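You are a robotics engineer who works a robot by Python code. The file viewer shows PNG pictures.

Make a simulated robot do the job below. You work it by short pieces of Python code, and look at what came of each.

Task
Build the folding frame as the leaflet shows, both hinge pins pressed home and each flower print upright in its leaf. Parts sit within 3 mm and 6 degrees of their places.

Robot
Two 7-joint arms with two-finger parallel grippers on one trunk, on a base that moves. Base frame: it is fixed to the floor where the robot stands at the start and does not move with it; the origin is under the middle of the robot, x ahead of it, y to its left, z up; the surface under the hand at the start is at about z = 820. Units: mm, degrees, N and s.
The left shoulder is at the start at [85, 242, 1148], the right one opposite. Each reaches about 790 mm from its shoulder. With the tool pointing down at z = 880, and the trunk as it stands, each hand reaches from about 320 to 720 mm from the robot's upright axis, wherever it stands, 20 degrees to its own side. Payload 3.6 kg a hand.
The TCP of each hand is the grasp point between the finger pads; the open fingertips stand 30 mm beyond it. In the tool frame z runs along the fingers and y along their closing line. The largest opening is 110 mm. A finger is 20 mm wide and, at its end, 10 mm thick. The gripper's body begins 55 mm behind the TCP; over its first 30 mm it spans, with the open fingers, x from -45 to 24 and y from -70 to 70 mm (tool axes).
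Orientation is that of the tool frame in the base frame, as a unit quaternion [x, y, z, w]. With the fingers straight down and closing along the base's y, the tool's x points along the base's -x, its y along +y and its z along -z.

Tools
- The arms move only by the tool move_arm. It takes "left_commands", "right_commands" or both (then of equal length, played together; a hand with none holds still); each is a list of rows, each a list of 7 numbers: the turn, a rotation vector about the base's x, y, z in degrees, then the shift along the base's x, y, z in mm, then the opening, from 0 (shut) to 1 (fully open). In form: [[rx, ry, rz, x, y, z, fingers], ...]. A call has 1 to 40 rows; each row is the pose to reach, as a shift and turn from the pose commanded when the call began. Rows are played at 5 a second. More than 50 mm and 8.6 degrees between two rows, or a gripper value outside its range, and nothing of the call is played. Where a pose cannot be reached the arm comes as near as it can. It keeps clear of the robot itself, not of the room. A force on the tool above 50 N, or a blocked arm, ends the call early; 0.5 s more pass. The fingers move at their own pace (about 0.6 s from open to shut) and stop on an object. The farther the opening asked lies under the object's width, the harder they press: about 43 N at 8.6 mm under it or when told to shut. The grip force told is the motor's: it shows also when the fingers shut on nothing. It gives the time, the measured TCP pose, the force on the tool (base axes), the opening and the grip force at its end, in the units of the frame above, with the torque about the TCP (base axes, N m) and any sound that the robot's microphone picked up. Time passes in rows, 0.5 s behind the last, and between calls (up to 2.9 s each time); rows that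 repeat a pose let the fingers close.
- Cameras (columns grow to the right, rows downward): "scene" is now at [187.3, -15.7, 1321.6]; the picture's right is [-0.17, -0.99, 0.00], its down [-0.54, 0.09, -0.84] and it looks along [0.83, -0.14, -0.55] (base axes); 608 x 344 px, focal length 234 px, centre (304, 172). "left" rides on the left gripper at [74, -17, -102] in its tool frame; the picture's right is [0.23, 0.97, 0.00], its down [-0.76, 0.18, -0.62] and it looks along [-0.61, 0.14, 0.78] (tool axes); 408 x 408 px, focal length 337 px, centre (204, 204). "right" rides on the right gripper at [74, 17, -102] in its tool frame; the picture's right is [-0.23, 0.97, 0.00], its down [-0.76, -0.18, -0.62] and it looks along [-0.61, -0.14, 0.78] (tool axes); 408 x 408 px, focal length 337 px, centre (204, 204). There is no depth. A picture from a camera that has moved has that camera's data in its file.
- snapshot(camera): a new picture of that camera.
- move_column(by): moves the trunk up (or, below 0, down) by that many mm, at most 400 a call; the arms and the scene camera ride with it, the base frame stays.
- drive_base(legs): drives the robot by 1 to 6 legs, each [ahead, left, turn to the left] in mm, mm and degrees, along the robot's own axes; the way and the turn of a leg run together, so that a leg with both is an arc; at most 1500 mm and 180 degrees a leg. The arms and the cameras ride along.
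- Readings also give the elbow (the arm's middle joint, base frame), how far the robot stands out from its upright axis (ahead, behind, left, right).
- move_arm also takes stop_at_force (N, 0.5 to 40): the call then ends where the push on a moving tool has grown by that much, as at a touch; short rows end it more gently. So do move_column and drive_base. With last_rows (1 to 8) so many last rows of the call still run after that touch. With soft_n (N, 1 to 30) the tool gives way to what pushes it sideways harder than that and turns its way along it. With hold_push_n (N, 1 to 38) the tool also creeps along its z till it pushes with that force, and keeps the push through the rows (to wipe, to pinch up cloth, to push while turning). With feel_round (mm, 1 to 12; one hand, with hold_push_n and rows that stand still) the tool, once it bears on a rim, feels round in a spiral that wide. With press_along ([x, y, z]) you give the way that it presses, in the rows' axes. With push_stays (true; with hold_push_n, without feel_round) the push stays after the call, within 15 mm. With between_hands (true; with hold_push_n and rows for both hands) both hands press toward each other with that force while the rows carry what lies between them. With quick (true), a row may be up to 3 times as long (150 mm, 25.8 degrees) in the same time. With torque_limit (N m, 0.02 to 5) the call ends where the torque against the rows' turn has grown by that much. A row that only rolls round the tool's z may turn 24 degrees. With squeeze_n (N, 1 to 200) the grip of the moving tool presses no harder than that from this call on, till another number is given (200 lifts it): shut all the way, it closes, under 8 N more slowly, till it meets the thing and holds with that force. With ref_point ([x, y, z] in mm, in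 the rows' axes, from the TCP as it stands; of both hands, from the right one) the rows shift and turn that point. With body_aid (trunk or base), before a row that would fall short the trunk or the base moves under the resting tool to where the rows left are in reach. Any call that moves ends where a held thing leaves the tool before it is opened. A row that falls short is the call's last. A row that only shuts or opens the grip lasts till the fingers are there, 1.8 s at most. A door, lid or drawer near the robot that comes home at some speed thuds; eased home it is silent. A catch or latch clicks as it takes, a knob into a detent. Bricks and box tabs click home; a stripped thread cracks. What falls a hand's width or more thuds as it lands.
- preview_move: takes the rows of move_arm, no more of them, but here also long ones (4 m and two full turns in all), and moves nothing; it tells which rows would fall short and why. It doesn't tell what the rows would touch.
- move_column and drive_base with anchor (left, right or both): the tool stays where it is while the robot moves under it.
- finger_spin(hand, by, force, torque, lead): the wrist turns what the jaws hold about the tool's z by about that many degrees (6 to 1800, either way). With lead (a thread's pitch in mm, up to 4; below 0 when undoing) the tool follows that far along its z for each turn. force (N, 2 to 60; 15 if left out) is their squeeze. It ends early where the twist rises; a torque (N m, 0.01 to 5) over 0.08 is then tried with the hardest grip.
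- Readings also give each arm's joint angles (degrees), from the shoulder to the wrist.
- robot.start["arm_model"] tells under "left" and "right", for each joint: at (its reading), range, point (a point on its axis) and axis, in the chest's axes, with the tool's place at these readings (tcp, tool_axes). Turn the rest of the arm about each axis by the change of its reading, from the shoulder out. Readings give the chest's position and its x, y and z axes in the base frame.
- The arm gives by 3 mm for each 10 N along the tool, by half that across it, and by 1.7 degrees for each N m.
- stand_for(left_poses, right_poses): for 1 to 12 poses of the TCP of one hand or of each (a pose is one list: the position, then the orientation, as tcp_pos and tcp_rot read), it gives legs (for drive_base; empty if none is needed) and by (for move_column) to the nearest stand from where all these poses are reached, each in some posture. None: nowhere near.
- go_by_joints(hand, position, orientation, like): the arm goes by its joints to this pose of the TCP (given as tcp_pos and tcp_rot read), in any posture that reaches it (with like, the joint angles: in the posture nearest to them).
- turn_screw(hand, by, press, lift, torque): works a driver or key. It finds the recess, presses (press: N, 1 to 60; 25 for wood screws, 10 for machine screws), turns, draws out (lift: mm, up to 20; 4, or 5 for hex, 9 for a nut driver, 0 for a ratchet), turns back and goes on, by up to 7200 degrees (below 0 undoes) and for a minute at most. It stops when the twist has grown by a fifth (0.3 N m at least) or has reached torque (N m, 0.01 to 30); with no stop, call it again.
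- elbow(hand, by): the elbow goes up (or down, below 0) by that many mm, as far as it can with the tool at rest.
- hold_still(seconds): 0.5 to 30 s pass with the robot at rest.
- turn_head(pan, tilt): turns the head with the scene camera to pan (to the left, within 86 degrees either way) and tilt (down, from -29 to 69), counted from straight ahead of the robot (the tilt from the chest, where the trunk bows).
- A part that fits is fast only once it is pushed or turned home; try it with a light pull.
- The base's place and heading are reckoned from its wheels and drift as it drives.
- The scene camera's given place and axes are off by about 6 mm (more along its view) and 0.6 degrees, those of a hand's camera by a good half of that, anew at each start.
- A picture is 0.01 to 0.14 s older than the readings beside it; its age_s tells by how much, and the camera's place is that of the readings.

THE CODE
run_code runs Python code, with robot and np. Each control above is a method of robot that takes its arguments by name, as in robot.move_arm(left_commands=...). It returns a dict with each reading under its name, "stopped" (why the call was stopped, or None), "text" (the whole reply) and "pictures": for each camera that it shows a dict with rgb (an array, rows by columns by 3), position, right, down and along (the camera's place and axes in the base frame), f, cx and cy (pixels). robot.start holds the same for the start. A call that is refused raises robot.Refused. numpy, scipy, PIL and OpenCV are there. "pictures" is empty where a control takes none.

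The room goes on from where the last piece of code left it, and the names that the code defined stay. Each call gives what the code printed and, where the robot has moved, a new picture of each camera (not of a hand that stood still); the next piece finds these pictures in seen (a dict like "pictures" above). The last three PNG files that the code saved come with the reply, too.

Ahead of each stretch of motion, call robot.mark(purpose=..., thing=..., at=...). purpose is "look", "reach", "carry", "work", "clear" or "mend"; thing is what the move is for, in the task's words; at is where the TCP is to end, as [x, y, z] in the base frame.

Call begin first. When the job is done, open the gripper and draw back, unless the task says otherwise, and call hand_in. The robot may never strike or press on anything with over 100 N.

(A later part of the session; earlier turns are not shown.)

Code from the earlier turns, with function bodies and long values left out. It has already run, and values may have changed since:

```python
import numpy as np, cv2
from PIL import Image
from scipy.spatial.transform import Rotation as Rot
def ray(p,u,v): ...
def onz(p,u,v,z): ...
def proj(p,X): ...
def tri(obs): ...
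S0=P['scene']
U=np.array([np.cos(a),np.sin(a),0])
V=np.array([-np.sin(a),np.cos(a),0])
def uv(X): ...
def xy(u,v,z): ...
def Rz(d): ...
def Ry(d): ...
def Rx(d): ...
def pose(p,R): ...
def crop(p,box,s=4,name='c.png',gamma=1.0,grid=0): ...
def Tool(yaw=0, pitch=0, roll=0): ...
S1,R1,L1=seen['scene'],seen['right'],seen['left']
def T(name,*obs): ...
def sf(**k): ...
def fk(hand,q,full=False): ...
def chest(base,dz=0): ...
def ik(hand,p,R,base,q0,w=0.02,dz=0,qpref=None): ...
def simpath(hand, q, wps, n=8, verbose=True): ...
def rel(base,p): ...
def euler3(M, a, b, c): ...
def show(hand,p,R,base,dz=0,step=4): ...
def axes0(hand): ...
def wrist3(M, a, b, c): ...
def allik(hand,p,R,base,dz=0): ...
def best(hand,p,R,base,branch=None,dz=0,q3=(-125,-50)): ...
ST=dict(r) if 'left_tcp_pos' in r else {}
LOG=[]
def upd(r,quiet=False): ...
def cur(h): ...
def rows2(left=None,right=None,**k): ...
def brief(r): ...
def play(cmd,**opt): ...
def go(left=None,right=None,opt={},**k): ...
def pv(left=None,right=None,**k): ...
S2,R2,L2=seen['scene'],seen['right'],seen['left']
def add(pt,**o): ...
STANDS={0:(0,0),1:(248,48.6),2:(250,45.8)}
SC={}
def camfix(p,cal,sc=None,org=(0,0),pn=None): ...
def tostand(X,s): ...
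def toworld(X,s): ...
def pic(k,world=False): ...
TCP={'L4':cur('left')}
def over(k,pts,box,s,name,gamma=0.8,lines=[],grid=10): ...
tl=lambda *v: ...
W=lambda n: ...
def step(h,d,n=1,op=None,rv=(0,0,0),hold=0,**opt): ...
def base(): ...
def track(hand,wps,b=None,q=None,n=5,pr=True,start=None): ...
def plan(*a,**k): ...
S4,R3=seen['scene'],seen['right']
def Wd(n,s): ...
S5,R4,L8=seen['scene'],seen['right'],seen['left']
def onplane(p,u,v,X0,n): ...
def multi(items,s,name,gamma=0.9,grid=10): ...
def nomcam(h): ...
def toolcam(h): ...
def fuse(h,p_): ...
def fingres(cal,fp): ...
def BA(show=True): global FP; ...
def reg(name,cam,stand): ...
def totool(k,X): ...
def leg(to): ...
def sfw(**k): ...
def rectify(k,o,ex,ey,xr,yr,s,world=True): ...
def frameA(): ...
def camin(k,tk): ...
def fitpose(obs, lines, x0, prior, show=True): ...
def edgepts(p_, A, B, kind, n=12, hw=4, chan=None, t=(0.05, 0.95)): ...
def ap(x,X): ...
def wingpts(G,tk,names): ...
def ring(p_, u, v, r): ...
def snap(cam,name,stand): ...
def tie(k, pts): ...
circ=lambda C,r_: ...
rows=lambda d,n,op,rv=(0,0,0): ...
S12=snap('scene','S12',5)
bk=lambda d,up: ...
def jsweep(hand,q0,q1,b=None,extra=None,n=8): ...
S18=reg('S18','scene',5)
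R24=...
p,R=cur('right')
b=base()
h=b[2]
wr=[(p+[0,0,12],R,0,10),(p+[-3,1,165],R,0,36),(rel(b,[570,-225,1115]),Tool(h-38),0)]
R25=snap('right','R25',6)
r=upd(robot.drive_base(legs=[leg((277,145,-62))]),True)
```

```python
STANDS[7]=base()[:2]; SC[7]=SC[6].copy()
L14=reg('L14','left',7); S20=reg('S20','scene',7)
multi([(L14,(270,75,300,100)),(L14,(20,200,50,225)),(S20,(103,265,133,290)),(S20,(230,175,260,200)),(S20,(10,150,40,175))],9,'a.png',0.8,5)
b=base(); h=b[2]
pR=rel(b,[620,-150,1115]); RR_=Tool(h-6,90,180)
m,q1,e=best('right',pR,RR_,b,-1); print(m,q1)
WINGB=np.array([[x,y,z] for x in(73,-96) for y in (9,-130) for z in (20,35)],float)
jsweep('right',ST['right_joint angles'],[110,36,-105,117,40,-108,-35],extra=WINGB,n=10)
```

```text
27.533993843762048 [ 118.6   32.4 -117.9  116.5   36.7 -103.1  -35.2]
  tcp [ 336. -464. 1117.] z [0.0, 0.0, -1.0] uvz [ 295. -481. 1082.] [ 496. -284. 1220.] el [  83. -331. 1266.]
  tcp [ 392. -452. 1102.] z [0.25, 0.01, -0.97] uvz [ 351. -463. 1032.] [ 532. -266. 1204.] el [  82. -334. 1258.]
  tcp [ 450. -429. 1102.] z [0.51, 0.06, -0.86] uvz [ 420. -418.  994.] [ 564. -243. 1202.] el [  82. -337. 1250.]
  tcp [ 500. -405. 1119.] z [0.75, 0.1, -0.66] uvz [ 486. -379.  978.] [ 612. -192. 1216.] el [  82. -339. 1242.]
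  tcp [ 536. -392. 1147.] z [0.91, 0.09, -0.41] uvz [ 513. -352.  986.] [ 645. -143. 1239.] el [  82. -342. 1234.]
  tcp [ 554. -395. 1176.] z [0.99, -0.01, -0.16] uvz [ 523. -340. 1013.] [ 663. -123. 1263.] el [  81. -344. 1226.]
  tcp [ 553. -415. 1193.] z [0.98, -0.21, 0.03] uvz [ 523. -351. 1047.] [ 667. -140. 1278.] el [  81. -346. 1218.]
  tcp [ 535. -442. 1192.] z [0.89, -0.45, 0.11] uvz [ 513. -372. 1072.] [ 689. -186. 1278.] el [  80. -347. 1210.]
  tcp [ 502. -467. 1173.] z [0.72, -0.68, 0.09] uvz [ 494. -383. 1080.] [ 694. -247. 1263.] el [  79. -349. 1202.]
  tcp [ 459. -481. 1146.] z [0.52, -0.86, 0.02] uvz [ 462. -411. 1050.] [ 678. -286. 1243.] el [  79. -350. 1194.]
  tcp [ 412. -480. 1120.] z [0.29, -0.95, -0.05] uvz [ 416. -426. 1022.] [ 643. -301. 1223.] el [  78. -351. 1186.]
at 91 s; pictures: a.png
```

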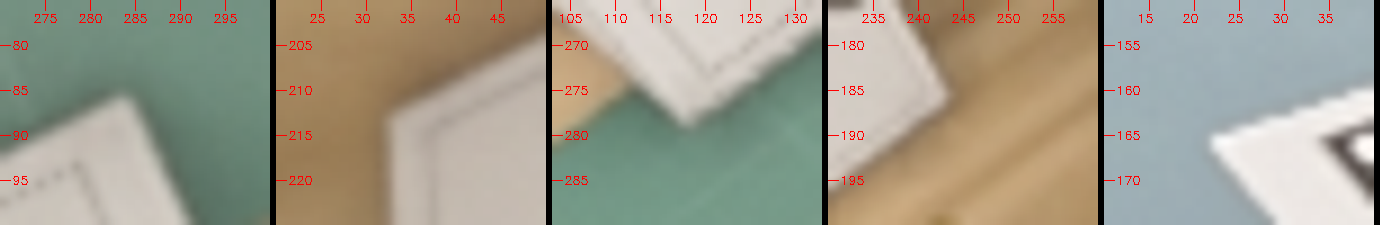

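```python
add('lfBL',L14=(284.2,85.2),S20=(118,279.2)); add('lfBR',L14=(32.3,213),S20=(243.5,185.7)); add('lfTL',S20=(21.5,165.7))
robot.mark(purpose="look",thing="room beside the table",at=cur('right')[0].round().tolist())
r=upd(robot.turn_head(pan=-55,tilt=45),True); print(r['stopped'],r['head pan, tilt'])
```

```text
None [-54.9, 45.0]
at 92 s; pictures: scene
```

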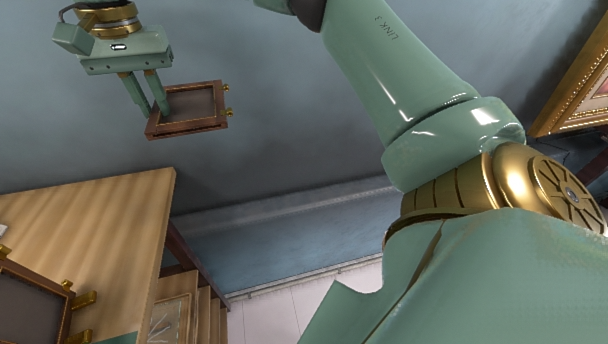

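```python
S21=reg('S21','scene',7); BA(False); print(SC[7])
c=pic('S21',True)
crop(S21,(140,150,420,344),4,'a.png',0.7,20)
print([uv(onz(c,u,v,0)) for u,v in [(228,302),(300,284),(383,258)]], 'table corner',uv(onz(c,174,167,826)))
c=pic('S20',True); print([uv(onz(c,u,v,0)) for u,v in [(318,335),(345,344)]])
print('elbow v min',sorted([(round(uv(np.array(l['right_elbow']))[1]),l['t']) for l in LOG if 'right_elbow' in l])[:3])
```

```text
[-2.5 -2.7  1.1]
[array([ 558.1, -423. ,    0. ]), array([ 182. , -415.6,    0. ]), array([-318.9, -434.2,    0. ])] table corner [ 528.9 -548.3  826. ]
[array([ 563.8, -456.9,    0. ]), array([ 432. , -489.5,    0. ])]
elbow v min [(-506, 71.3), (-503, 68.2), (-427, 5.8)]
at 92 s; pictures: a.png
```

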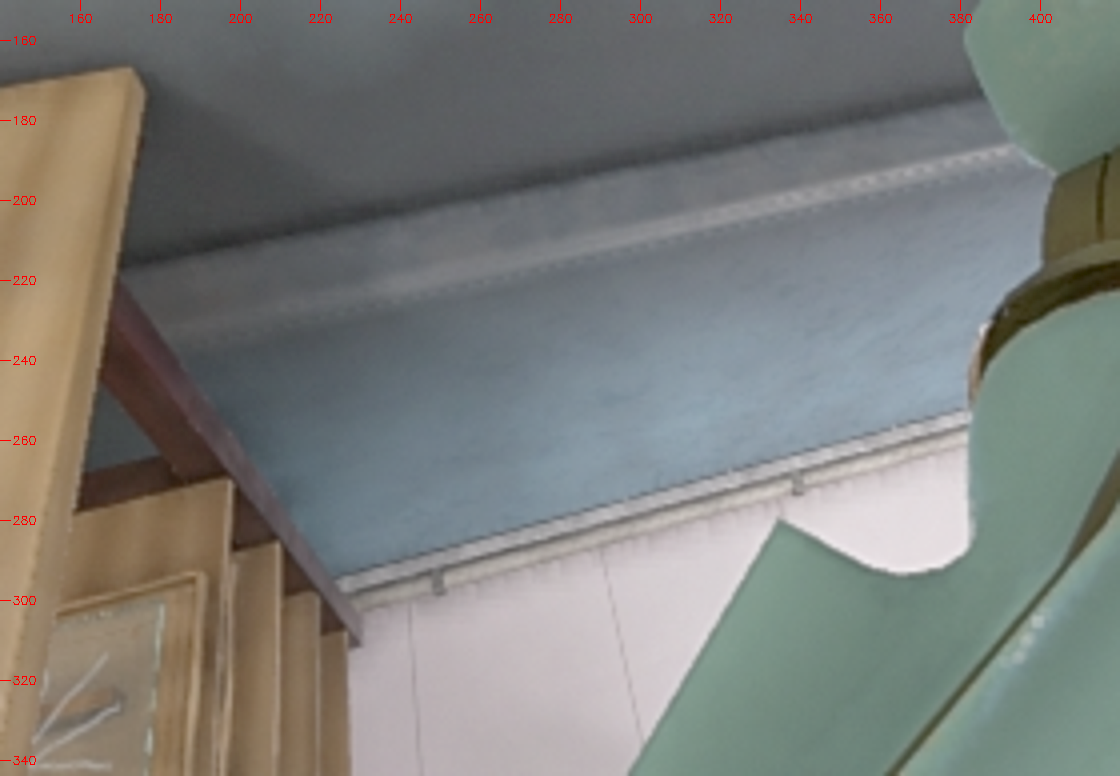

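```python
def vz(obs):
    A=[];B=[]
    for c,u,v in obs:
        o,d=ray(c,u,v); o=uv(o); d=uv(d); n=np.array([d[2],-d[1]]); n/=np.linalg.norm(n); A.append(n); B.append(n@o[1:])
    return np.linalg.lstsq(np.array(A),np.array(B),rcond=None)[0]
c0,c1=pic('S0',True),pic('S21',True)
print('wall/ledge',vz([(c0,485,284),(c0,522,344),(c1,168,217.5),(c1,385,174)]))
print('ledge front',vz([(c0,466,300),(c0,495,344),(c1,185,239),(c1,392,190)]))
c8=pic('S18',True); crop(S18,(400,0,608,344),3,'a.png',0.7,20)
print('corner',T('wallcorner',(pic('S2',True),290,100),(c8,468,80)))
for bb in [(100,-205,-25),(80,-150,-25),(100,-150,-30),(60,-120,-30),(100,-100,-35),(120,-60,-40)]:
    o=[best('right',[532,-463,919],Tool(-29.6,90,180),bb,-1,q3=(-125,-40)),best('right',[500,-520,1010],Tool(-29.6,90,180),bb,-1,q3=(-125,-40))]+[best('left',[610,-367,z],Tool(-15),bb,-1) for z in (1195,1027)]
    print(bb,uv(np.array([*bb[:2],0]))[:2])
    for m,q,e in o:
        if q is not None: print('   ',round(m),q.round(0),uv(e).round(0))
```

```text
wall/ledge [-543.   608.2]
ledge front [-387.1  706.5]
wallcorner xyz [ 823.7 -631.  1167.7] uv [ 937.7 -444.3 1167.7] [43.2, 43.2]
corner [ 823.7 -631.  1167.7]
(100, -205, -25) [ 140.8 -179.5]
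    32 [  67.   19. -103.  112.   11. -131.  -34.] [ 396. -565.  978.]
    12 [ 100.   26. -122.  132.   50. -151.   -3.] [ 428. -609. 1132.]
    1 [ 126.   13.  -86.   67.  163. -139.  121.] [ 558.   15. 1285.]
    29 [ 100.   18.  -77.   84.  135. -129.  122.] [ 590.   39. 1154.]
(80, -150, -25) [ 109.7 -129.9]
    33 [  80.   24. -113.  111.   18. -125.  -25.] [ 383. -544. 1036.]
    16 [ 102.   35. -123.  128.   30. -126.  -20.] [ 365. -599. 1141.]
    7 [ 121.   -3.  -74.   41.  157. -153.  121.] [ 517.  -20. 1263.]
    31 [ 105.    8.  -85.   65.  133. -120.  109.] [ 552.   29. 1179.]
(100, -150, -30) [ 129.2 -125.7]
    34 [  77.   21. -111.  110.   12. -121.  -31.] [ 368. -547. 1020.]
    16 [ 101.   31. -121.  128.   28. -124.  -22.] [ 360. -600. 1138.]
    2 [ 124.   10.  -83.   59.  162. -144.  126.] [ 563.   13. 1276.]
    31 [  98.   16.  -74.   78.  133. -133.  125.] [ 594.   38. 1146.]
(60, -120, -30) [  83.8 -104.8]
    42 [  75.   22. -104.  102.    3. -105.  -41.] [ 315. -530. 1013.]
    25 [ 102.   32. -120.  119.   21. -109.  -29.] [ 311. -582. 1142.]
    10 [ 122.   -4.  -77.   29.  154. -151.  114.] [ 495.  -36. 1267.]
    32 [ 104.    9.  -82.   59.  131. -123.  108.] [ 541.   23. 1173.]
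(100, -100, -35) [118.7 -76.8]
    38 [  78.   23. -108.  106.    2. -105.  -38.] [ 315. -525. 1024.]
    22 [ 105.   31. -124.  122.   19. -107.  -27.] [ 306. -570. 1157.]
    4 [ 122.    7.  -80.   51.  160. -148.  128.] [ 560.    9. 1269.]
    32 [  99.   14.  -74.   72.  132. -131.  125.] [ 595.   39. 1149.]
(120, -60, -40) [129.9 -33.5]
    40 [  74.   25. -103.  104.   -7.  -91.  -46.] [ 272. -503. 1014.]
    26 [ 102.   34. -120.  118.    8.  -93.  -35.] [ 260. -550. 1144.]
    4 [ 122.    8.  -80.   51.  160. -148.  133.] [ 579.   17. 1269.]
    32 [  99.   15.  -74.   72.  132. -131.  129.] [ 616.   45. 1150.]
at 92 s; pictures: a.png
```

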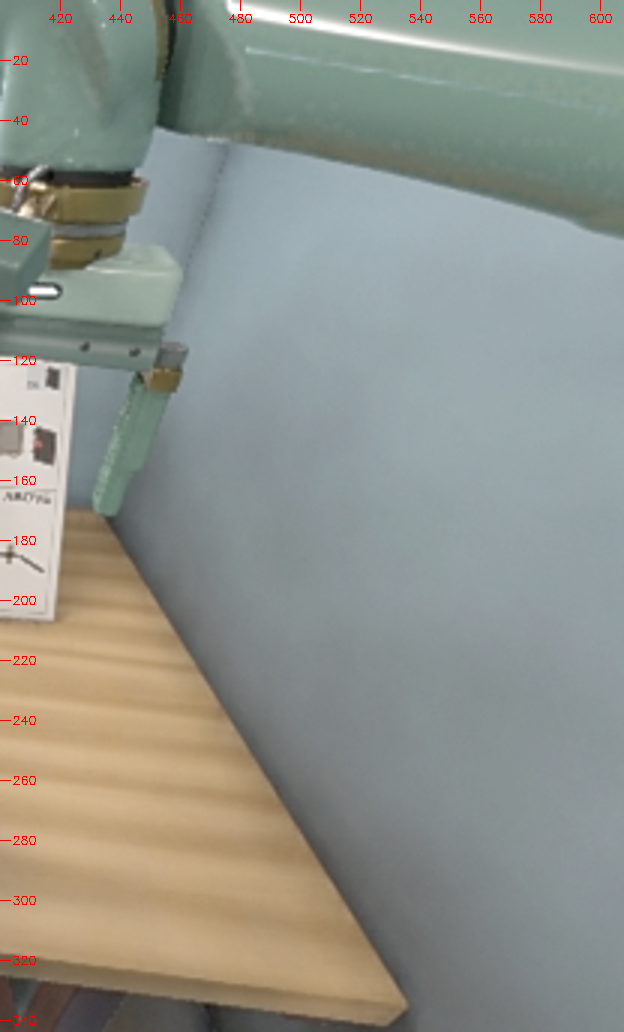

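```python
def vline(obs):
    A=[];B=[]
    for c,u,v in obs:
        o,d=ray(c,u,v); o=uv(o); d=uv(d); n=np.array([d[1],-d[0]]); n/=np.linalg.norm(n); A.append(n); B.append(n@o[:2])
    A=np.array(A);B=np.array(B); x=np.linalg.lstsq(A,B,rcond=None)[0]; return x,(A@x-B)
multi([(S2,(270,0,310,160)),(S20,(170,0,230,150)),(S4,(0,0,1,1))],5,'a.png',0.6,10)
print(vline([(c8,476.5,48),(c8,463,86),(pic('S2',True),290,105),(pic('S2',True),287,10),(pic('S20',True),186,5),(pic('S20',True),210,110)]))
P2=Wd('p2b',7); print(P2,Wd('p2h',7))
b=base(); h=b[2]
wl=[(xy(900,150,1125),Tool(-35),0.4),([P2[0]-10,P2[1]-3,1072],Tool(-22),0.4)]
track('left',wl+[([P2[0],P2[1],1015],Tool(-22))]); pv(left=wl+[([P2[0],P2[1],1015],Tool(-22),0.3)])
```

```text
(array([1146.7, -565. ]), array([ 0.3,  0.2, -5. , -4.7,  5.5,  3.6]))
[1062.4   22.4  867.2] [1062.5   25.5  994.8]
   q [ 145.   71. -116.   89.  154. -136.   95.] jump 8 margin 10 el [ 832.  222. 1227.]
   q [ 131.   71. -112.   56.  139. -126.   70.] jump 9 margin 13 el [ 839.  206. 1204.]
   q [ 115.   73.  -99.   57.  131. -118.   64.] jump 4 margin 27 el [ 842.  208. 1174.]
{'left_commands': 15} every row is in reach
at 92 s; pictures: scene, a.png
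```

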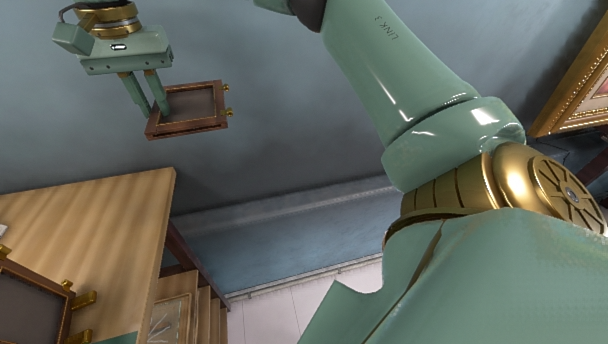

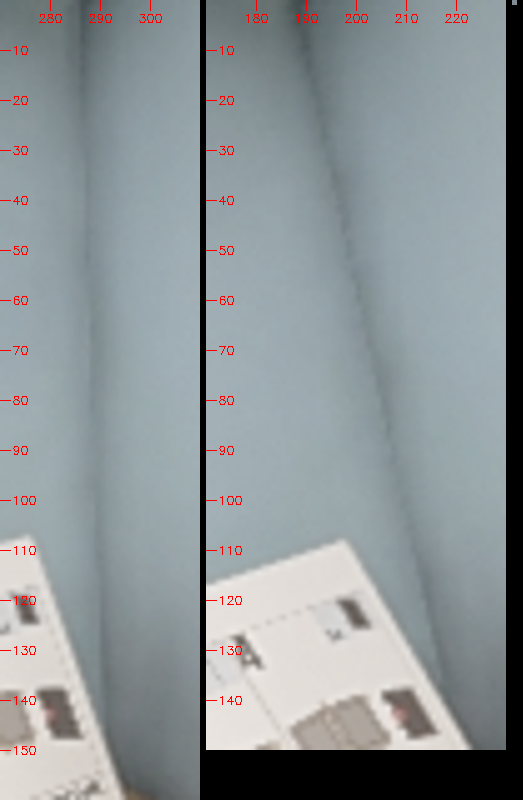

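```python
multi([(S0,(250,8,295,55)),(S1,(190,8,248,65)),(S5,(450,5,520,70)),(S18,(215,8,265,58))],6,'a.png',0.8,10)
multi([(S5,(375,20,490,170)),(S12,(240,0,360,130))],5,'b.png',0.8,10)
print(vline([(c8,476.5,48),(c8,463,86),(pic('S2',True),289.7,105),(pic('S2',True),286,10),(pic('S20',True),189,5),(pic('S20',True),212.3,110)]))
```

```text
(array([1129.2, -556.2]), array([-0. , -0.1, -0.5,  1.9,  0.1, -1.4]))
at 92 s; pictures: a.png, b.png
```

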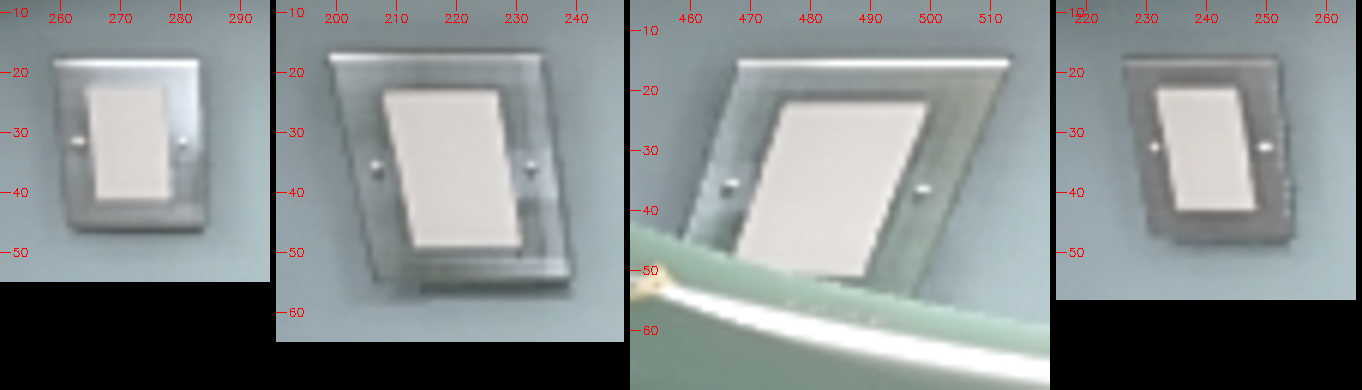

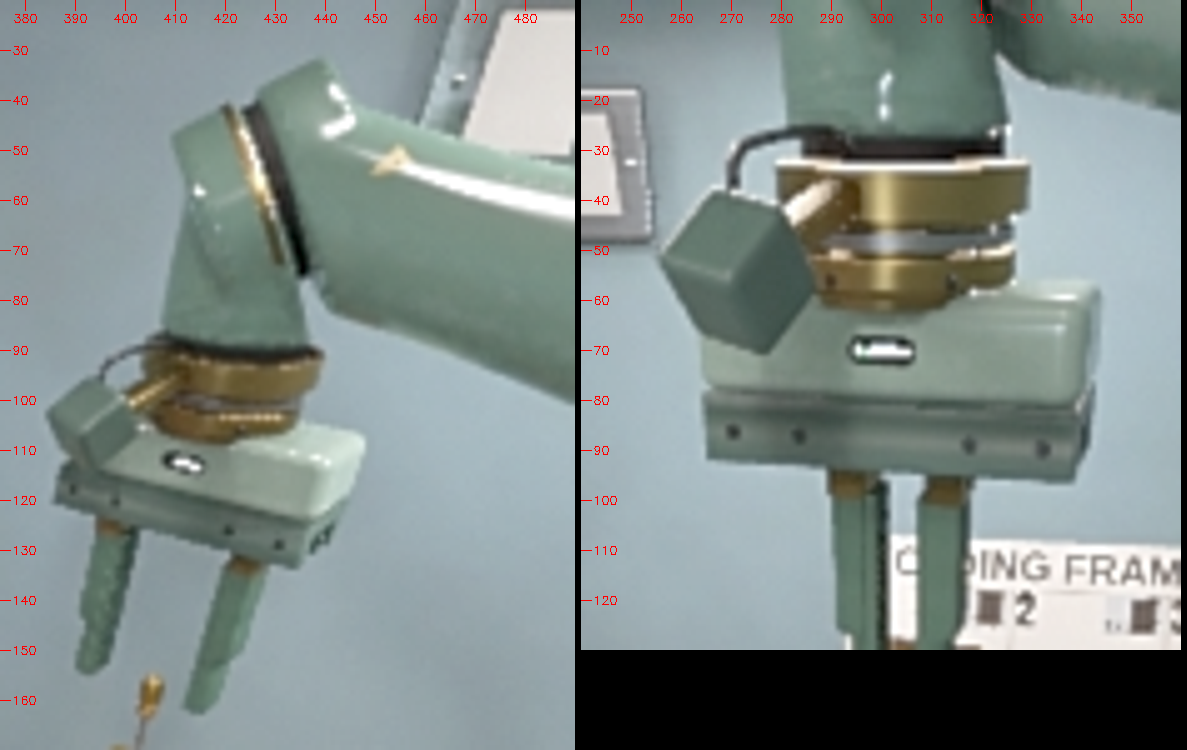

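```python
robot.mark(purpose="reach",thing="hinge pin",at=[1062,23,1016])
r=upd(robot.turn_head(pan=10,tilt=33),True)
wl=[(xy(900,150,1125),Tool(-35),0.4),([P2[0]-4,P2[1]-1,1068],Tool(-20),0.4)]
r=go(left=wl)
L15=snap('left','L15',7)
over('L15',[Wd(n,7) for n in('p1b','p2b','p2h','p2t')],(150,0,260,150),8,'a.png',0.8)
```

```text
t 97.5 stopped None
  left [1057.6   21.1 1067.1] [0.174, 0.985, 0.002, -0.001] F [-0.6  0.5  0.2] T [0.01, 0.03, 0.02] w 44.2 g 0.0 q [125, 71, -103, 55, 137, -129, 72]
  right [ 339.6 -464.8 1117.1] [0.773, 0.634, 0.001, 0.0] F [-0.3  0.7 -1.9] T [-0.02, -0.08, -0.03] w 17.3 g 42.8 q [127, 33, -104, 75, -109, 119, -141]
  >> left joints allow a turn about the tool's z of: [260.0, -110.0]
  >> stops so far: 1
at 98 s; pictures: scene, left, a.png
```

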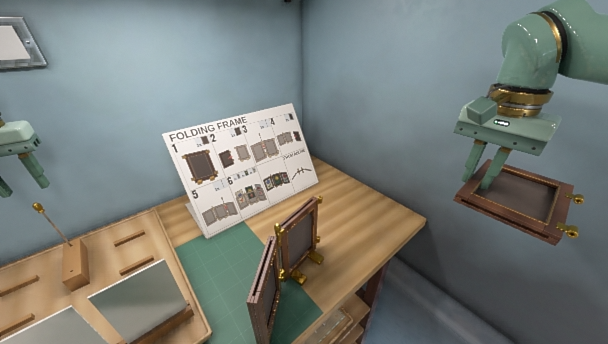

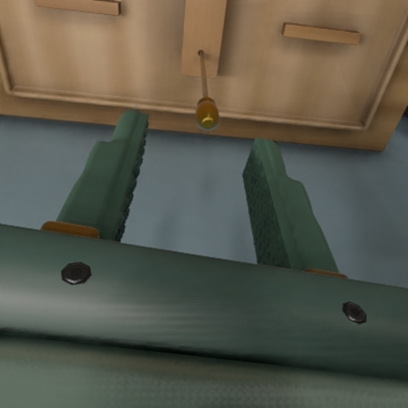

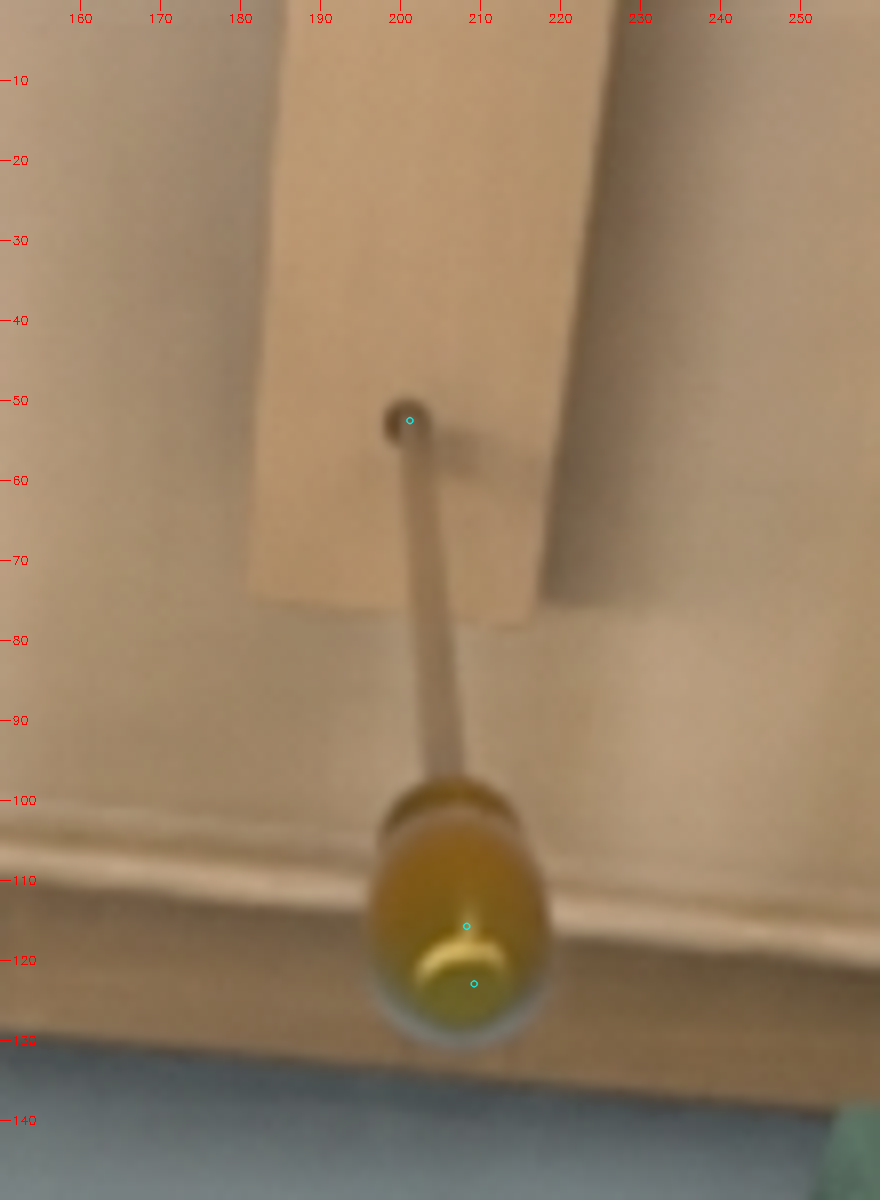

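```python
S22=reg('S22','scene',7)
p,R=TCP['L15']; tgt=onz(pic('L15'),201,52.9,P2[2]); print(p,tgt); tgt[2]=1015
rr=plan('left',[(tgt+[0,0,25],R,0.25,20),(tgt,R,0.25,18)],start=(p,R))
rr+=[rr[-1][:6]+[0.25],rr[-1][:6]+[0.0],rr[-1][:6]+[0.0]]
r=play({'left_commands':rr})
L16=snap('left','L16',7)
```

```text
[1057.3   20.6 1067.5] [1062.7   22.3  867.2]
t 99.8 stopped None
  left [1063.1   22.1 1015.6] [0.174, 0.985, 0.001, 0.0] F [ 0.  -0.2  0.1] T [-0.03, 0.0, 0.0] w 11.6 g 42.5 q [117, 73, -102, 57, 132, -118, 66]
  right [ 339.6 -464.8 1117.2] [0.773, 0.634, 0.001, 0.0] F [ 0.2  0.5 -1.2] T [0.0, -0.06, -0.01] w 17.3 g 42.9 q [127, 33, -104, 75, -109, 119, -141]
  >> left joints allow a turn about the tool's z of: [240.0, -110.0]
  >> stops so far: 1
at 100 s; pictures: scene, left
```

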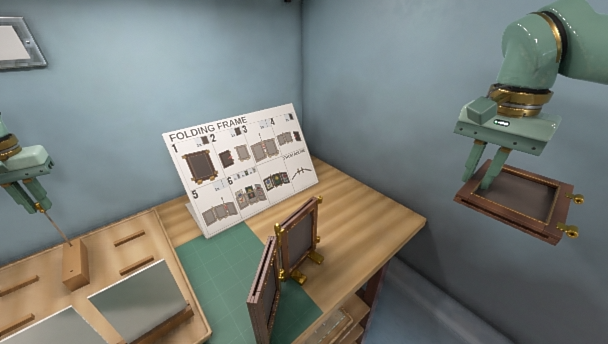

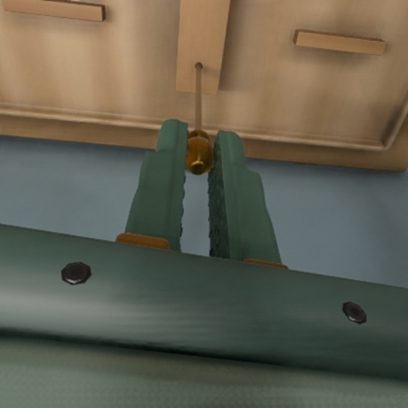

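```python
robot.mark(purpose="carry",thing="hinge pin",at=[610,-367,1195])
p,R=cur('left')
wl=[(p+[0,0,20],R,0,12),(p+[0,0,58],R,0,25),(xy(880,130,1122),Tool(-40),0)]
track('left',wl)
r=go(left=wl)
r=upd(robot.move_column(by=100),True); brief(r); print(r['chest position'],r['chest axes'],base(),r['trunk travel left (down, up)'])
```

```text
q [ 121.   72. -104.   55.  133. -121.   67.] jump 2 margin 31 el [ 842.  204. 1185.]
   q [ 129.   69. -110.   51.  138. -127.   69.] jump 2 margin 26 el [ 839.  196. 1205.]
   q [ 147.   69. -120.   93.  153. -131.   91.] jump 12 margin 11 el [ 830.  216. 1236.]
t 102.5 stopped None
  left [ 886.3  -56.9 1122.3] [0.342, 0.94, 0.0, 0.001] F [ 0.1  0.5 -0.2] T [0.02, 0.01, 0.0] w 11.6 g 42.8 q [136, 71, -105, 93, 155, -138, 98]
  right [ 339.6 -464.8 1117.2] [0.773, 0.634, 0.001, 0.0] F [ 0.6 -0.5 -1.6] T [0.01, -0.07, 0.0] w 17.3 g 43.0 q [126, 33, -104, 75, -109, 118, -141]
  >> left joints allow a turn about the tool's z of: [280.0, -90.0]
  >> stops so far: 1
t 104.2 stopped None
  left [ 888.8  -57.6 1221.2] [0.342, 0.94, 0.0, 0.002] F [ 0.3 -1.1 -0.1] T [0.0, 0.0, 0.0] w 11.6 g 43.2 q [129, 66, -105, 86, 152, -134, 92]
  right [ 339.8 -465.5 1215.4] [0.773, 0.634, 0.003, 0.002] F [ 0.5 -0.3 -0.5] T [0.03, -0.05, -0.03] w 17.3 g 43.1 q [124, 27, -113, 65, -101, 114, -146]
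  >> stops so far: 1
[294.3, 112.9, 1251.2] [[0.4528, -0.8863, -0.0973], [0.8905, 0.455, -0.0001], [0.0444, -0.0866, 0.9953]] (277.8, 143.5, -63.0) [-365.0, 398.0]
at 104 s; pictures: scene, right, left
```

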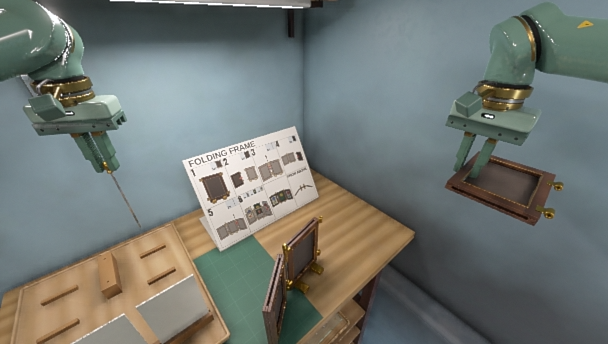

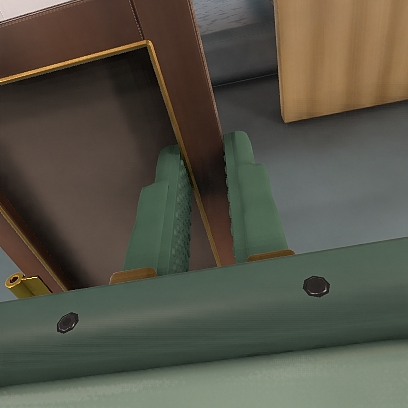

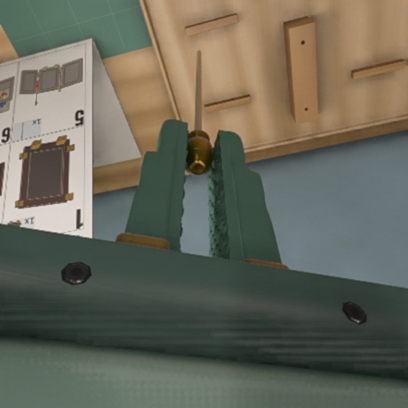

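```python
S23=reg('S23','scene',7); L17=reg('L17','left',7); R26=reg('R26','right',7)
c=pic('S23',True)
print('bracket',uv(onplane(c,291,38,xy(1125,0,0),U)),[uv(onplane(c,200,7,xy(u_,0,0),U)) for u_ in (900,1000,1100)])
DZ=100
def chest(base,dz=0):
    d=DZ+dz; x,y,h=base; R=(Rz(h)*Ry(10.45-0.0487*d)).as_matrix()
    return np.array([x,y,0])+Rz(h).apply([65-0.302*d,0,1152.4+0.99*d]),R
def elbv(hand,p,R,bb,branch):
    a=allik(hand,p,R,bb)
    if a is None or not len(a[0]): return -999
    Q,m,el=a; ok=(np.sign(Q[:,5])==branch)&(Q[:,2]<-30)
    return (el[ok]@V).min() if ok.any() else -999
res=[]
for h_ in range(-60,-24,5):
  for u_ in range(110,251,28):
    for v_ in range(-60,141,40):
        bb=(*xy(u_,v_,0)[:2],h_)
        m2,q2,_=best('left',[610,-367,1198],Tool(h_+10),bb,-1)
        if m2<15 or q2[3]<40: continue
        m1,q1,e1=best('right',[532,-463,919],Tool(-29.6,90,180),bb,-1,q3=(-125,-40))
        if m1<15 or q1[3]<40: continue
        ev=min(elbv('right',[532,-463,919],Tool(-29.6,90,180),bb,-1),elbv('right',[515,-480,1000],Tool(-29.6,90,180),bb,-1))
        if ev<-455: continue
        res.append((min(m1,m2),(u_,v_,h_),round(ev),q1,q2))
res.sort(key=lambda t:-t[0])
for t in res[:12]: print(round(t[0]),t[1],t[2],*[q.round(0) for q in t[3:]])
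multi([(L17,(180,40,220,185)),(S23,(95,150,155,240))],8,'a.png',0.8)
```

```text
bracket [1125.  -491.3 1378.7] [array([ 900. , -103.6, 1452.5]), array([1000. , -139.6, 1456.7]), array([1100. , -175.7, 1460.9])]
28 (138, 60, -50) -410 [ 56.  15. -91.  66. -47. -52. -40.] [ 105.    5.  -75.   41.  136. -136.   98.]
27 (166, 100, -55) -374 [ 56.  15. -90.  63. -56. -44. -35.] [ 104.    7.  -75.   45.  137. -137.  100.]
27 (194, 140, -60) -332 [ 57.  13. -89.  58. -69. -38. -26.] [ 104.    8.  -75.   46.  137. -137.  100.]
27 (138, 20, -45) -454 [ 52.  19. -88.  75. -41. -60. -46.] [ 104.    6.  -75.   48.  137. -137.  104.]
26 (110, 20, -50) -423 [ 55.   7. -90.  60. -46. -52. -42.] [ 104.   14.  -76.   49.  138. -137.   98.]
25 (166, 60, -50) -423 [ 54.  20. -91.  74. -45. -54. -42.] [ 104.    7.  -75.   51.  139. -138.  107.]
25 (222, 140, -60) -343 [ 55.  19. -88.  66. -66. -39. -31.] [ 104.    8.  -75.   53.  139. -138.  107.]
25 (194, 100, -55) -386 [ 55.  20. -90.  71. -54. -46. -38.] [ 104.    8.  -75.   53.  139. -138.  108.]
25 (138, 60, -55) -392 [ 56.   8. -89.  58. -54. -46. -39.] [ 104.   16.  -76.   54.  139. -138.  101.]
24 (166, 100, -60) -354 [ 56.   7. -88.  55. -65. -39. -32.] [ 104.   17.  -76.   57.  140. -138.  102.]
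24 (110, 60, -55) -374 [ 57.   1. -89.  47. -59. -42. -33.] [ 105.   14.  -77.   44.  137. -136.   92.]
23 (250, 140, -60) -353 [ 56.  24. -91.  73. -62. -42. -31.] [ 103.    8.  -74.   58.  141. -139.  114.]
at 104 s; pictures: a.png
```

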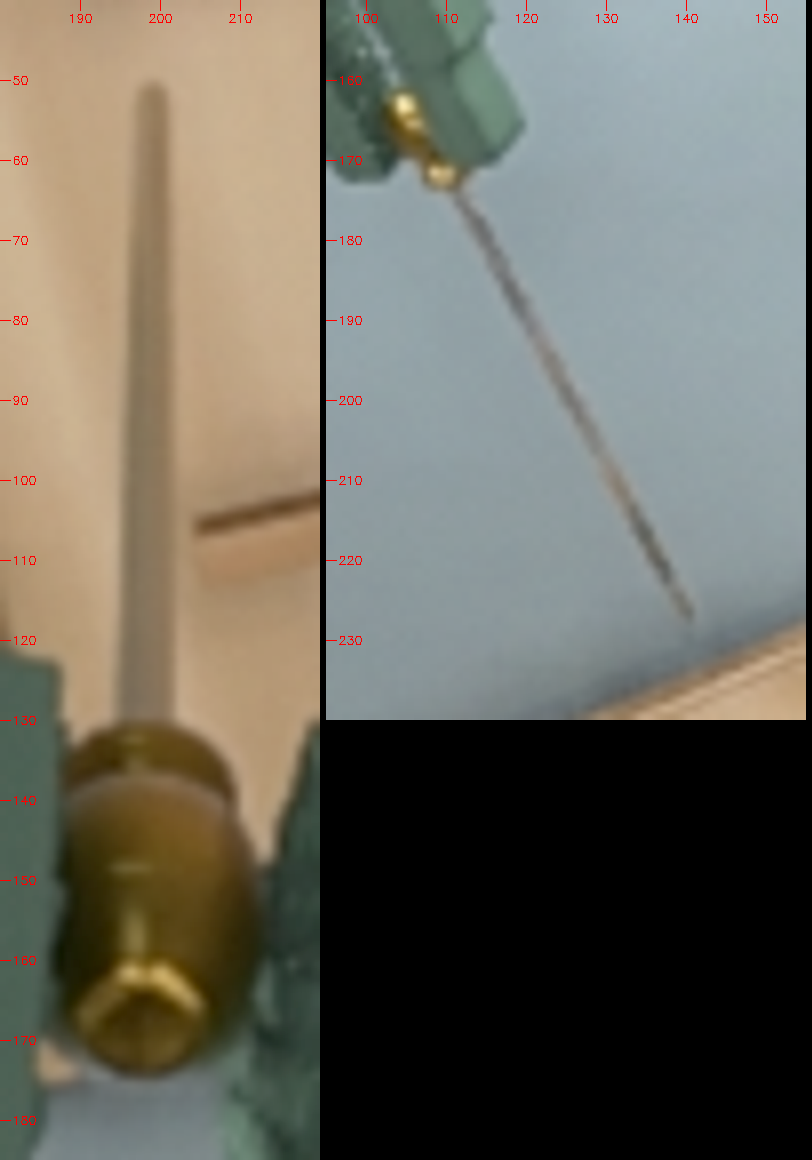

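```python
for n,a_,b_ in [('tip',(199,52),(140.7,227.7)),('top',(197.7,167.7),(104.3,162)),('collar',(198,139),(109.5,171.8))]:
    X,e=tri([(pic('L17'),*a_),(pic('S23'),*b_)]); print(n,X,e,totool('L17',X))
cLt=toolcam('left'); print(onz(cLt,199,52,185.5),onz(cLt,197.7,167.7,12.5))
b=base(); h=b[2]
pR=rel(b,[600,-60,1160]); RR_=Tool(h+10,90,180)
m,q1,e=best('right',pR,RR_,b,-1); print(m,q1)
jsweep('right',ST['right_joint angles'],q1,extra=WINGB,n=10)
```

```text
tip [ 890.2  -58.8 1030.2] [0.4, 0.4] [ -2.1   0.5 191. ]
top [ 887.9  -56.9 1207.3] [1.0, 1.0] [ 0.1  0.6 13.9]
collar [ 886.7  -56.5 1185.9] [0.8, 0.8] [ 1.4  0.1 35.3]
[ -1.   -0.1 185.5] [ 0.2 -0.3 12.5]
35.562773522958736 [  96.6   27.4 -108.   108.4   14.7  -86.   -47.3]
  tcp [ 337. -465. 1216.] z [0.0, -0.0, -1.0] uvz [ 296. -482. 1180.] [ 496. -284. 1318.] el [  99. -300. 1377.]
  tcp [ 389. -458. 1188.] z [0.2, -0.02, -0.98] uvz [ 349. -470. 1126.] [ 534. -268. 1289.] el [ 102. -305. 1365.]
  tcp [ 444. -440. 1171.] z [0.43, 0.0, -0.9] uvz [ 412. -435. 1078.] [ 567. -246. 1270.] el [ 104. -310. 1352.]
  tcp [ 495. -417. 1168.] z [0.64, 0.04, -0.77] uvz [ 478. -396. 1044.] [ 604. -216. 1264.] el [ 106. -314. 1340.]
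  tcp [ 535. -397. 1175.] z [0.81, 0.05, -0.58] uvz [ 520. -364. 1026.] [ 640. -164. 1269.] el [ 108. -317. 1327.]
  tcp [ 563. -385. 1188.] z [0.93, 0.0, -0.37] uvz [ 542. -340. 1025.] [ 669. -125. 1280.] el [ 109. -320. 1313.]
  tcp [ 575. -384. 1200.] z [0.98, -0.11, -0.18] uvz [ 550. -326. 1038.] [ 684. -108. 1291.] el [ 111. -323. 1300.]
  tcp [ 573. -393. 1204.] z [0.96, -0.28, -0.04] uvz [ 548. -322. 1054.] [ 688. -117. 1295.] el [ 112. -325. 1287.]
  tcp [ 558. -405. 1197.] z [0.88, -0.47, 0.03] uvz [ 538. -328. 1067.] [ 703. -144. 1290.] el [ 112. -326. 1273.]
  tcp [ 531. -415. 1181.] z [0.76, -0.65, 0.03] uvz [ 520. -331. 1071.] [ 701. -182. 1277.] el [ 112. -327. 1260.]
  tcp [ 497. -418. 1160.] z [0.6, -0.8, 0.0] uvz [ 486. -335. 1064.] [ 685. -216. 1260.] el [ 112. -327. 1246.]
at 104 s; pictures: none, as the robot has not moved
```

```python
pR=rel(b,[600,-70,1215]); RR_=Tool(h+8,90,180)
m,q1,e=best('right',pR,RR_,b,-1); print(m,q1)
jsweep('right',ST['right_joint angles'],q1,extra=WINGB,n=5)
robot.mark(purpose="carry",thing="right leaf",at=[532,-463,919])
try:
    r=upd(robot.go_by_joints(hand='right',position=pR.tolist(),orientation=RR_.as_quat().tolist(),like=[float(x) for x in q1]),True); brief(r); print(uv(np.array(r['right_elbow'])))
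except robot.Refused as e: print('refused',e)
```

```text
32.81468573316654 [ 109.6   27.2 -113.   111.2   25.6  -87.4  -43.9]
  tcp [ 337. -465. 1216.] z [0.0, -0.0, -1.0] uvz [ 296. -482. 1180.] [ 496. -284. 1318.] el [  99. -300. 1377.]
  tcp [ 446. -436. 1190.] z [0.44, -0.0, -0.9] uvz [ 414. -430. 1095.] [ 566. -242. 1288.] el [ 102. -306. 1364.]
  tcp [ 536. -392. 1210.] z [0.83, 0.04, -0.56] uvz [ 520. -359. 1059.] [ 640. -157. 1304.] el [ 105. -310. 1351.]
  tcp [ 573. -382. 1246.] z [0.98, -0.13, -0.16] uvz [ 547. -323. 1085.] [ 681. -106. 1337.] el [ 107. -315. 1337.]
  tcp [ 552. -407. 1249.] z [0.87, -0.49, 0.03] uvz [ 533. -330. 1121.] [ 701. -149. 1342.] el [ 109. -318. 1323.]
  tcp [ 488. -423. 1215.] z [0.57, -0.82, 0.0] uvz [ 478. -342. 1119.] [ 680. -222. 1315.] el [ 110. -321. 1309.]
refused it found no way there; nothing moved
at 104 s; pictures: scene
```

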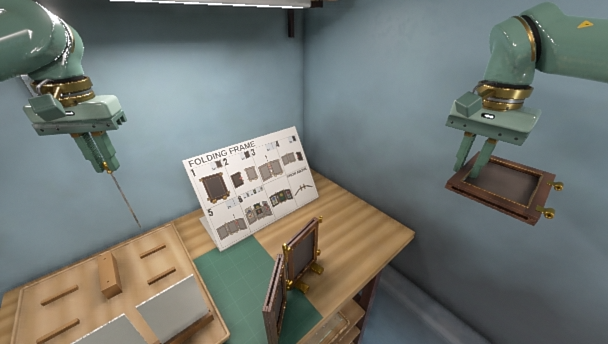

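```python
def jwps(hand,qs,n=6,op=0):
    c,CR=chest(base()); out=[]
    for qa,qb in zip(qs[:-1],qs[1:]):
        for t in np.linspace(0,1,n+1)[1:]:
            P_,RR=fk(hand,np.array(qa)*(1-t)+np.array(qb)*t); out.append((CR@P_+c,Rot.from_matrix(CR@RR),op))
    return out
q0=np.array(ST['right_joint angles'])
w_=jwps('right',[q0,q1],10); pv(right=w_)
qm=np.array([118,27,-113,85,-75,10,-115.]); 
for qm in ([118,27,-113,85,-101,0,-100.],[118,27,-113,85,-60,0,-110.],[118,27,-113,85,-20,0,-80.]):
    pv(right=jwps('right',[q0,np.array(qm),q1],6))
```

```text
{'right_commands': 25} every row is in reach
{'right_commands': 35} right hand would fall short: row 29, 30, 31, 32, 33, 34, 35 (row 29: the arm would meet the robot's body; short by 13.0 mm and 7.0 degrees; another posture of the arm reaches the last pose; with body_aid the robot looks for a place from which the rows are in reach)
{'right_commands': 30} right hand would fall short: row 23, 24, 25, 26, 27, 28, 29, 30 (row 23: joint 5 at its end (1 is at the shoulder); short by 6.0 mm and 6.0 degrees; another posture of the arm reaches the last pose; with body_aid the robot looks for a place from which the rows are in reach)
{'right_commands': 24} every row is in reach
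at 104 s; pictures: scene
```

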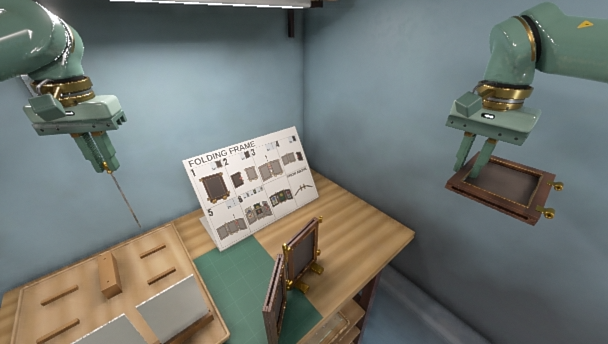

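```python
r=go(right=w_); print(uv(np.array(r['right_elbow'])))
```

```text
t 110.3 stopped None
  left [ 888.1  -57.5 1222.2] [0.342, 0.94, -0.001, 0.004] F [0.4 0.9 0. ] T [0.03, 0.02, 0.01] w 11.6 g 43.0 q [128, 66, -105, 86, 151, -134, 92]
  right [ 487.5 -422.1 1214.6] [0.629, -0.323, 0.628, 0.326] F [-0.9 -0.3 -1.2] T [-0.02, 0.08, 0.0] w 17.3 g 42.6 q [112, 27, -116, 112, 26, -87, -42]
  >> right joints allow a turn about the tool's z of: [310.0, -160.0]
  >> stops so far: 1
[ 176.1 -284.4 1319.2]
at 110 s; pictures: scene, right
```

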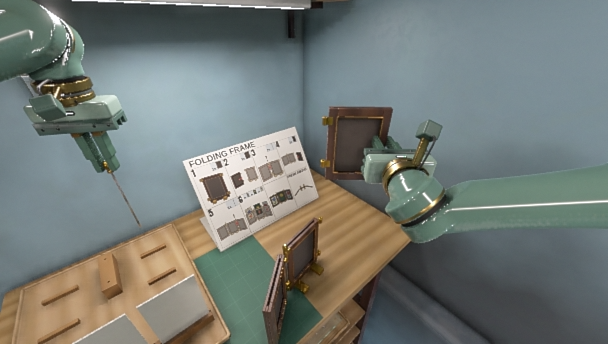

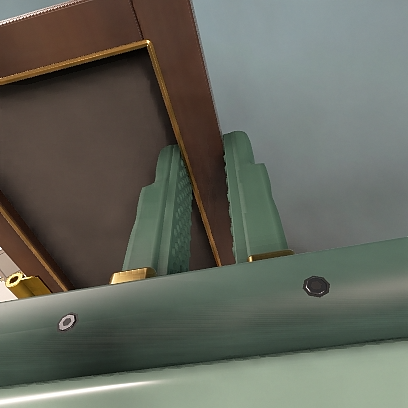

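```python
S24=reg('S24','scene',7); R27=reg('R27','right',7)
r=upd(robot.drive_base(legs=[leg((*xy(155,72,0)[:2],-52))]),True); brief(r); print(base(),uv(np.array([*base()[:2],0])),uv(np.array(r['right_elbow'])))
```

```text
t 112.3 stopped None
  left [ 803.9  -40.6 1222.1] [0.25, 0.968, -0.001, 0.0] F [ 0.6  0.5 -1.2] T [0.05, 0.01, 0.0] w 11.6 g 43.0 q [128, 66, -105, 86, 152, -134, 92]
  right [ 480.9 -476.6 1217.7] [0.657, -0.261, 0.657, 0.263] F [ 0.5 -0.7 -1.5] T [0.0, 0.06, 0.02] w 17.3 g 43.0 q [112, 27, -116, 112, 26, -87, -42]
  >> stops so far: 1
(169.8, 39.2, -51.9) [157.8  73.9   0. ] [ 184.8 -419.2 1321.3]
at 112 s; pictures: scene, right, left
```

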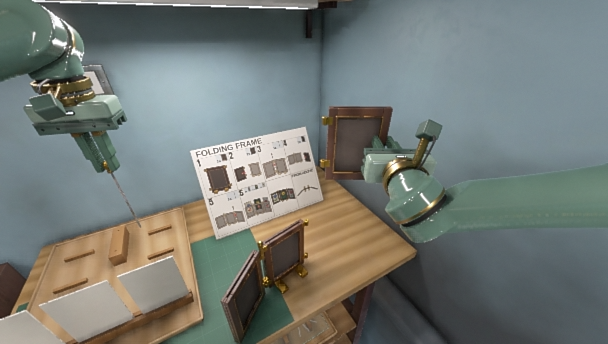

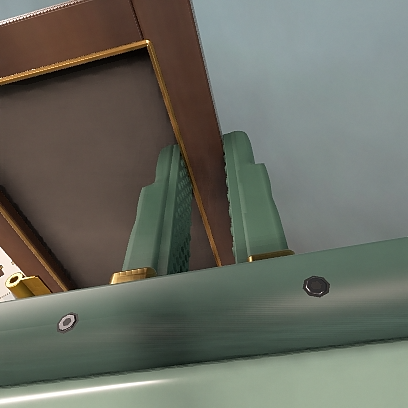

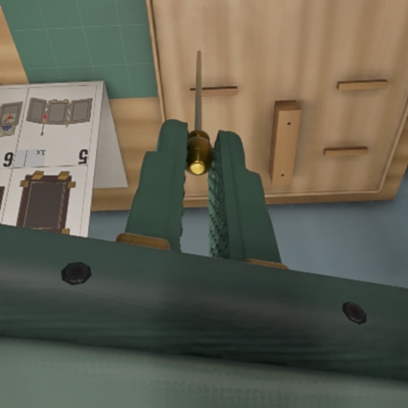

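```python
STANDS[8]=base()[:2]; SC[8]=SC[7].copy()
S25=reg('S25','scene',8); R28=reg('R28','right',8); L18=reg('L18','left',8)
over('S25',[Wd(n,8) for n in('kTL','kTR','kBR','mBR','lfBL','lfBR')],(205,190,335,344),7,'a.png',0.8)
over('L18',[Wd(n,8) for n in('p1b','p2b','lfBL')],(90,65,310,165),6,'b.png',0.8)
multi([(S25,(310,95,405,190)),(R28,(0,255,60,305))],9,'c.png',0.7)
```

```text
at 112 s; pictures: a.png, b.png, c.png
```

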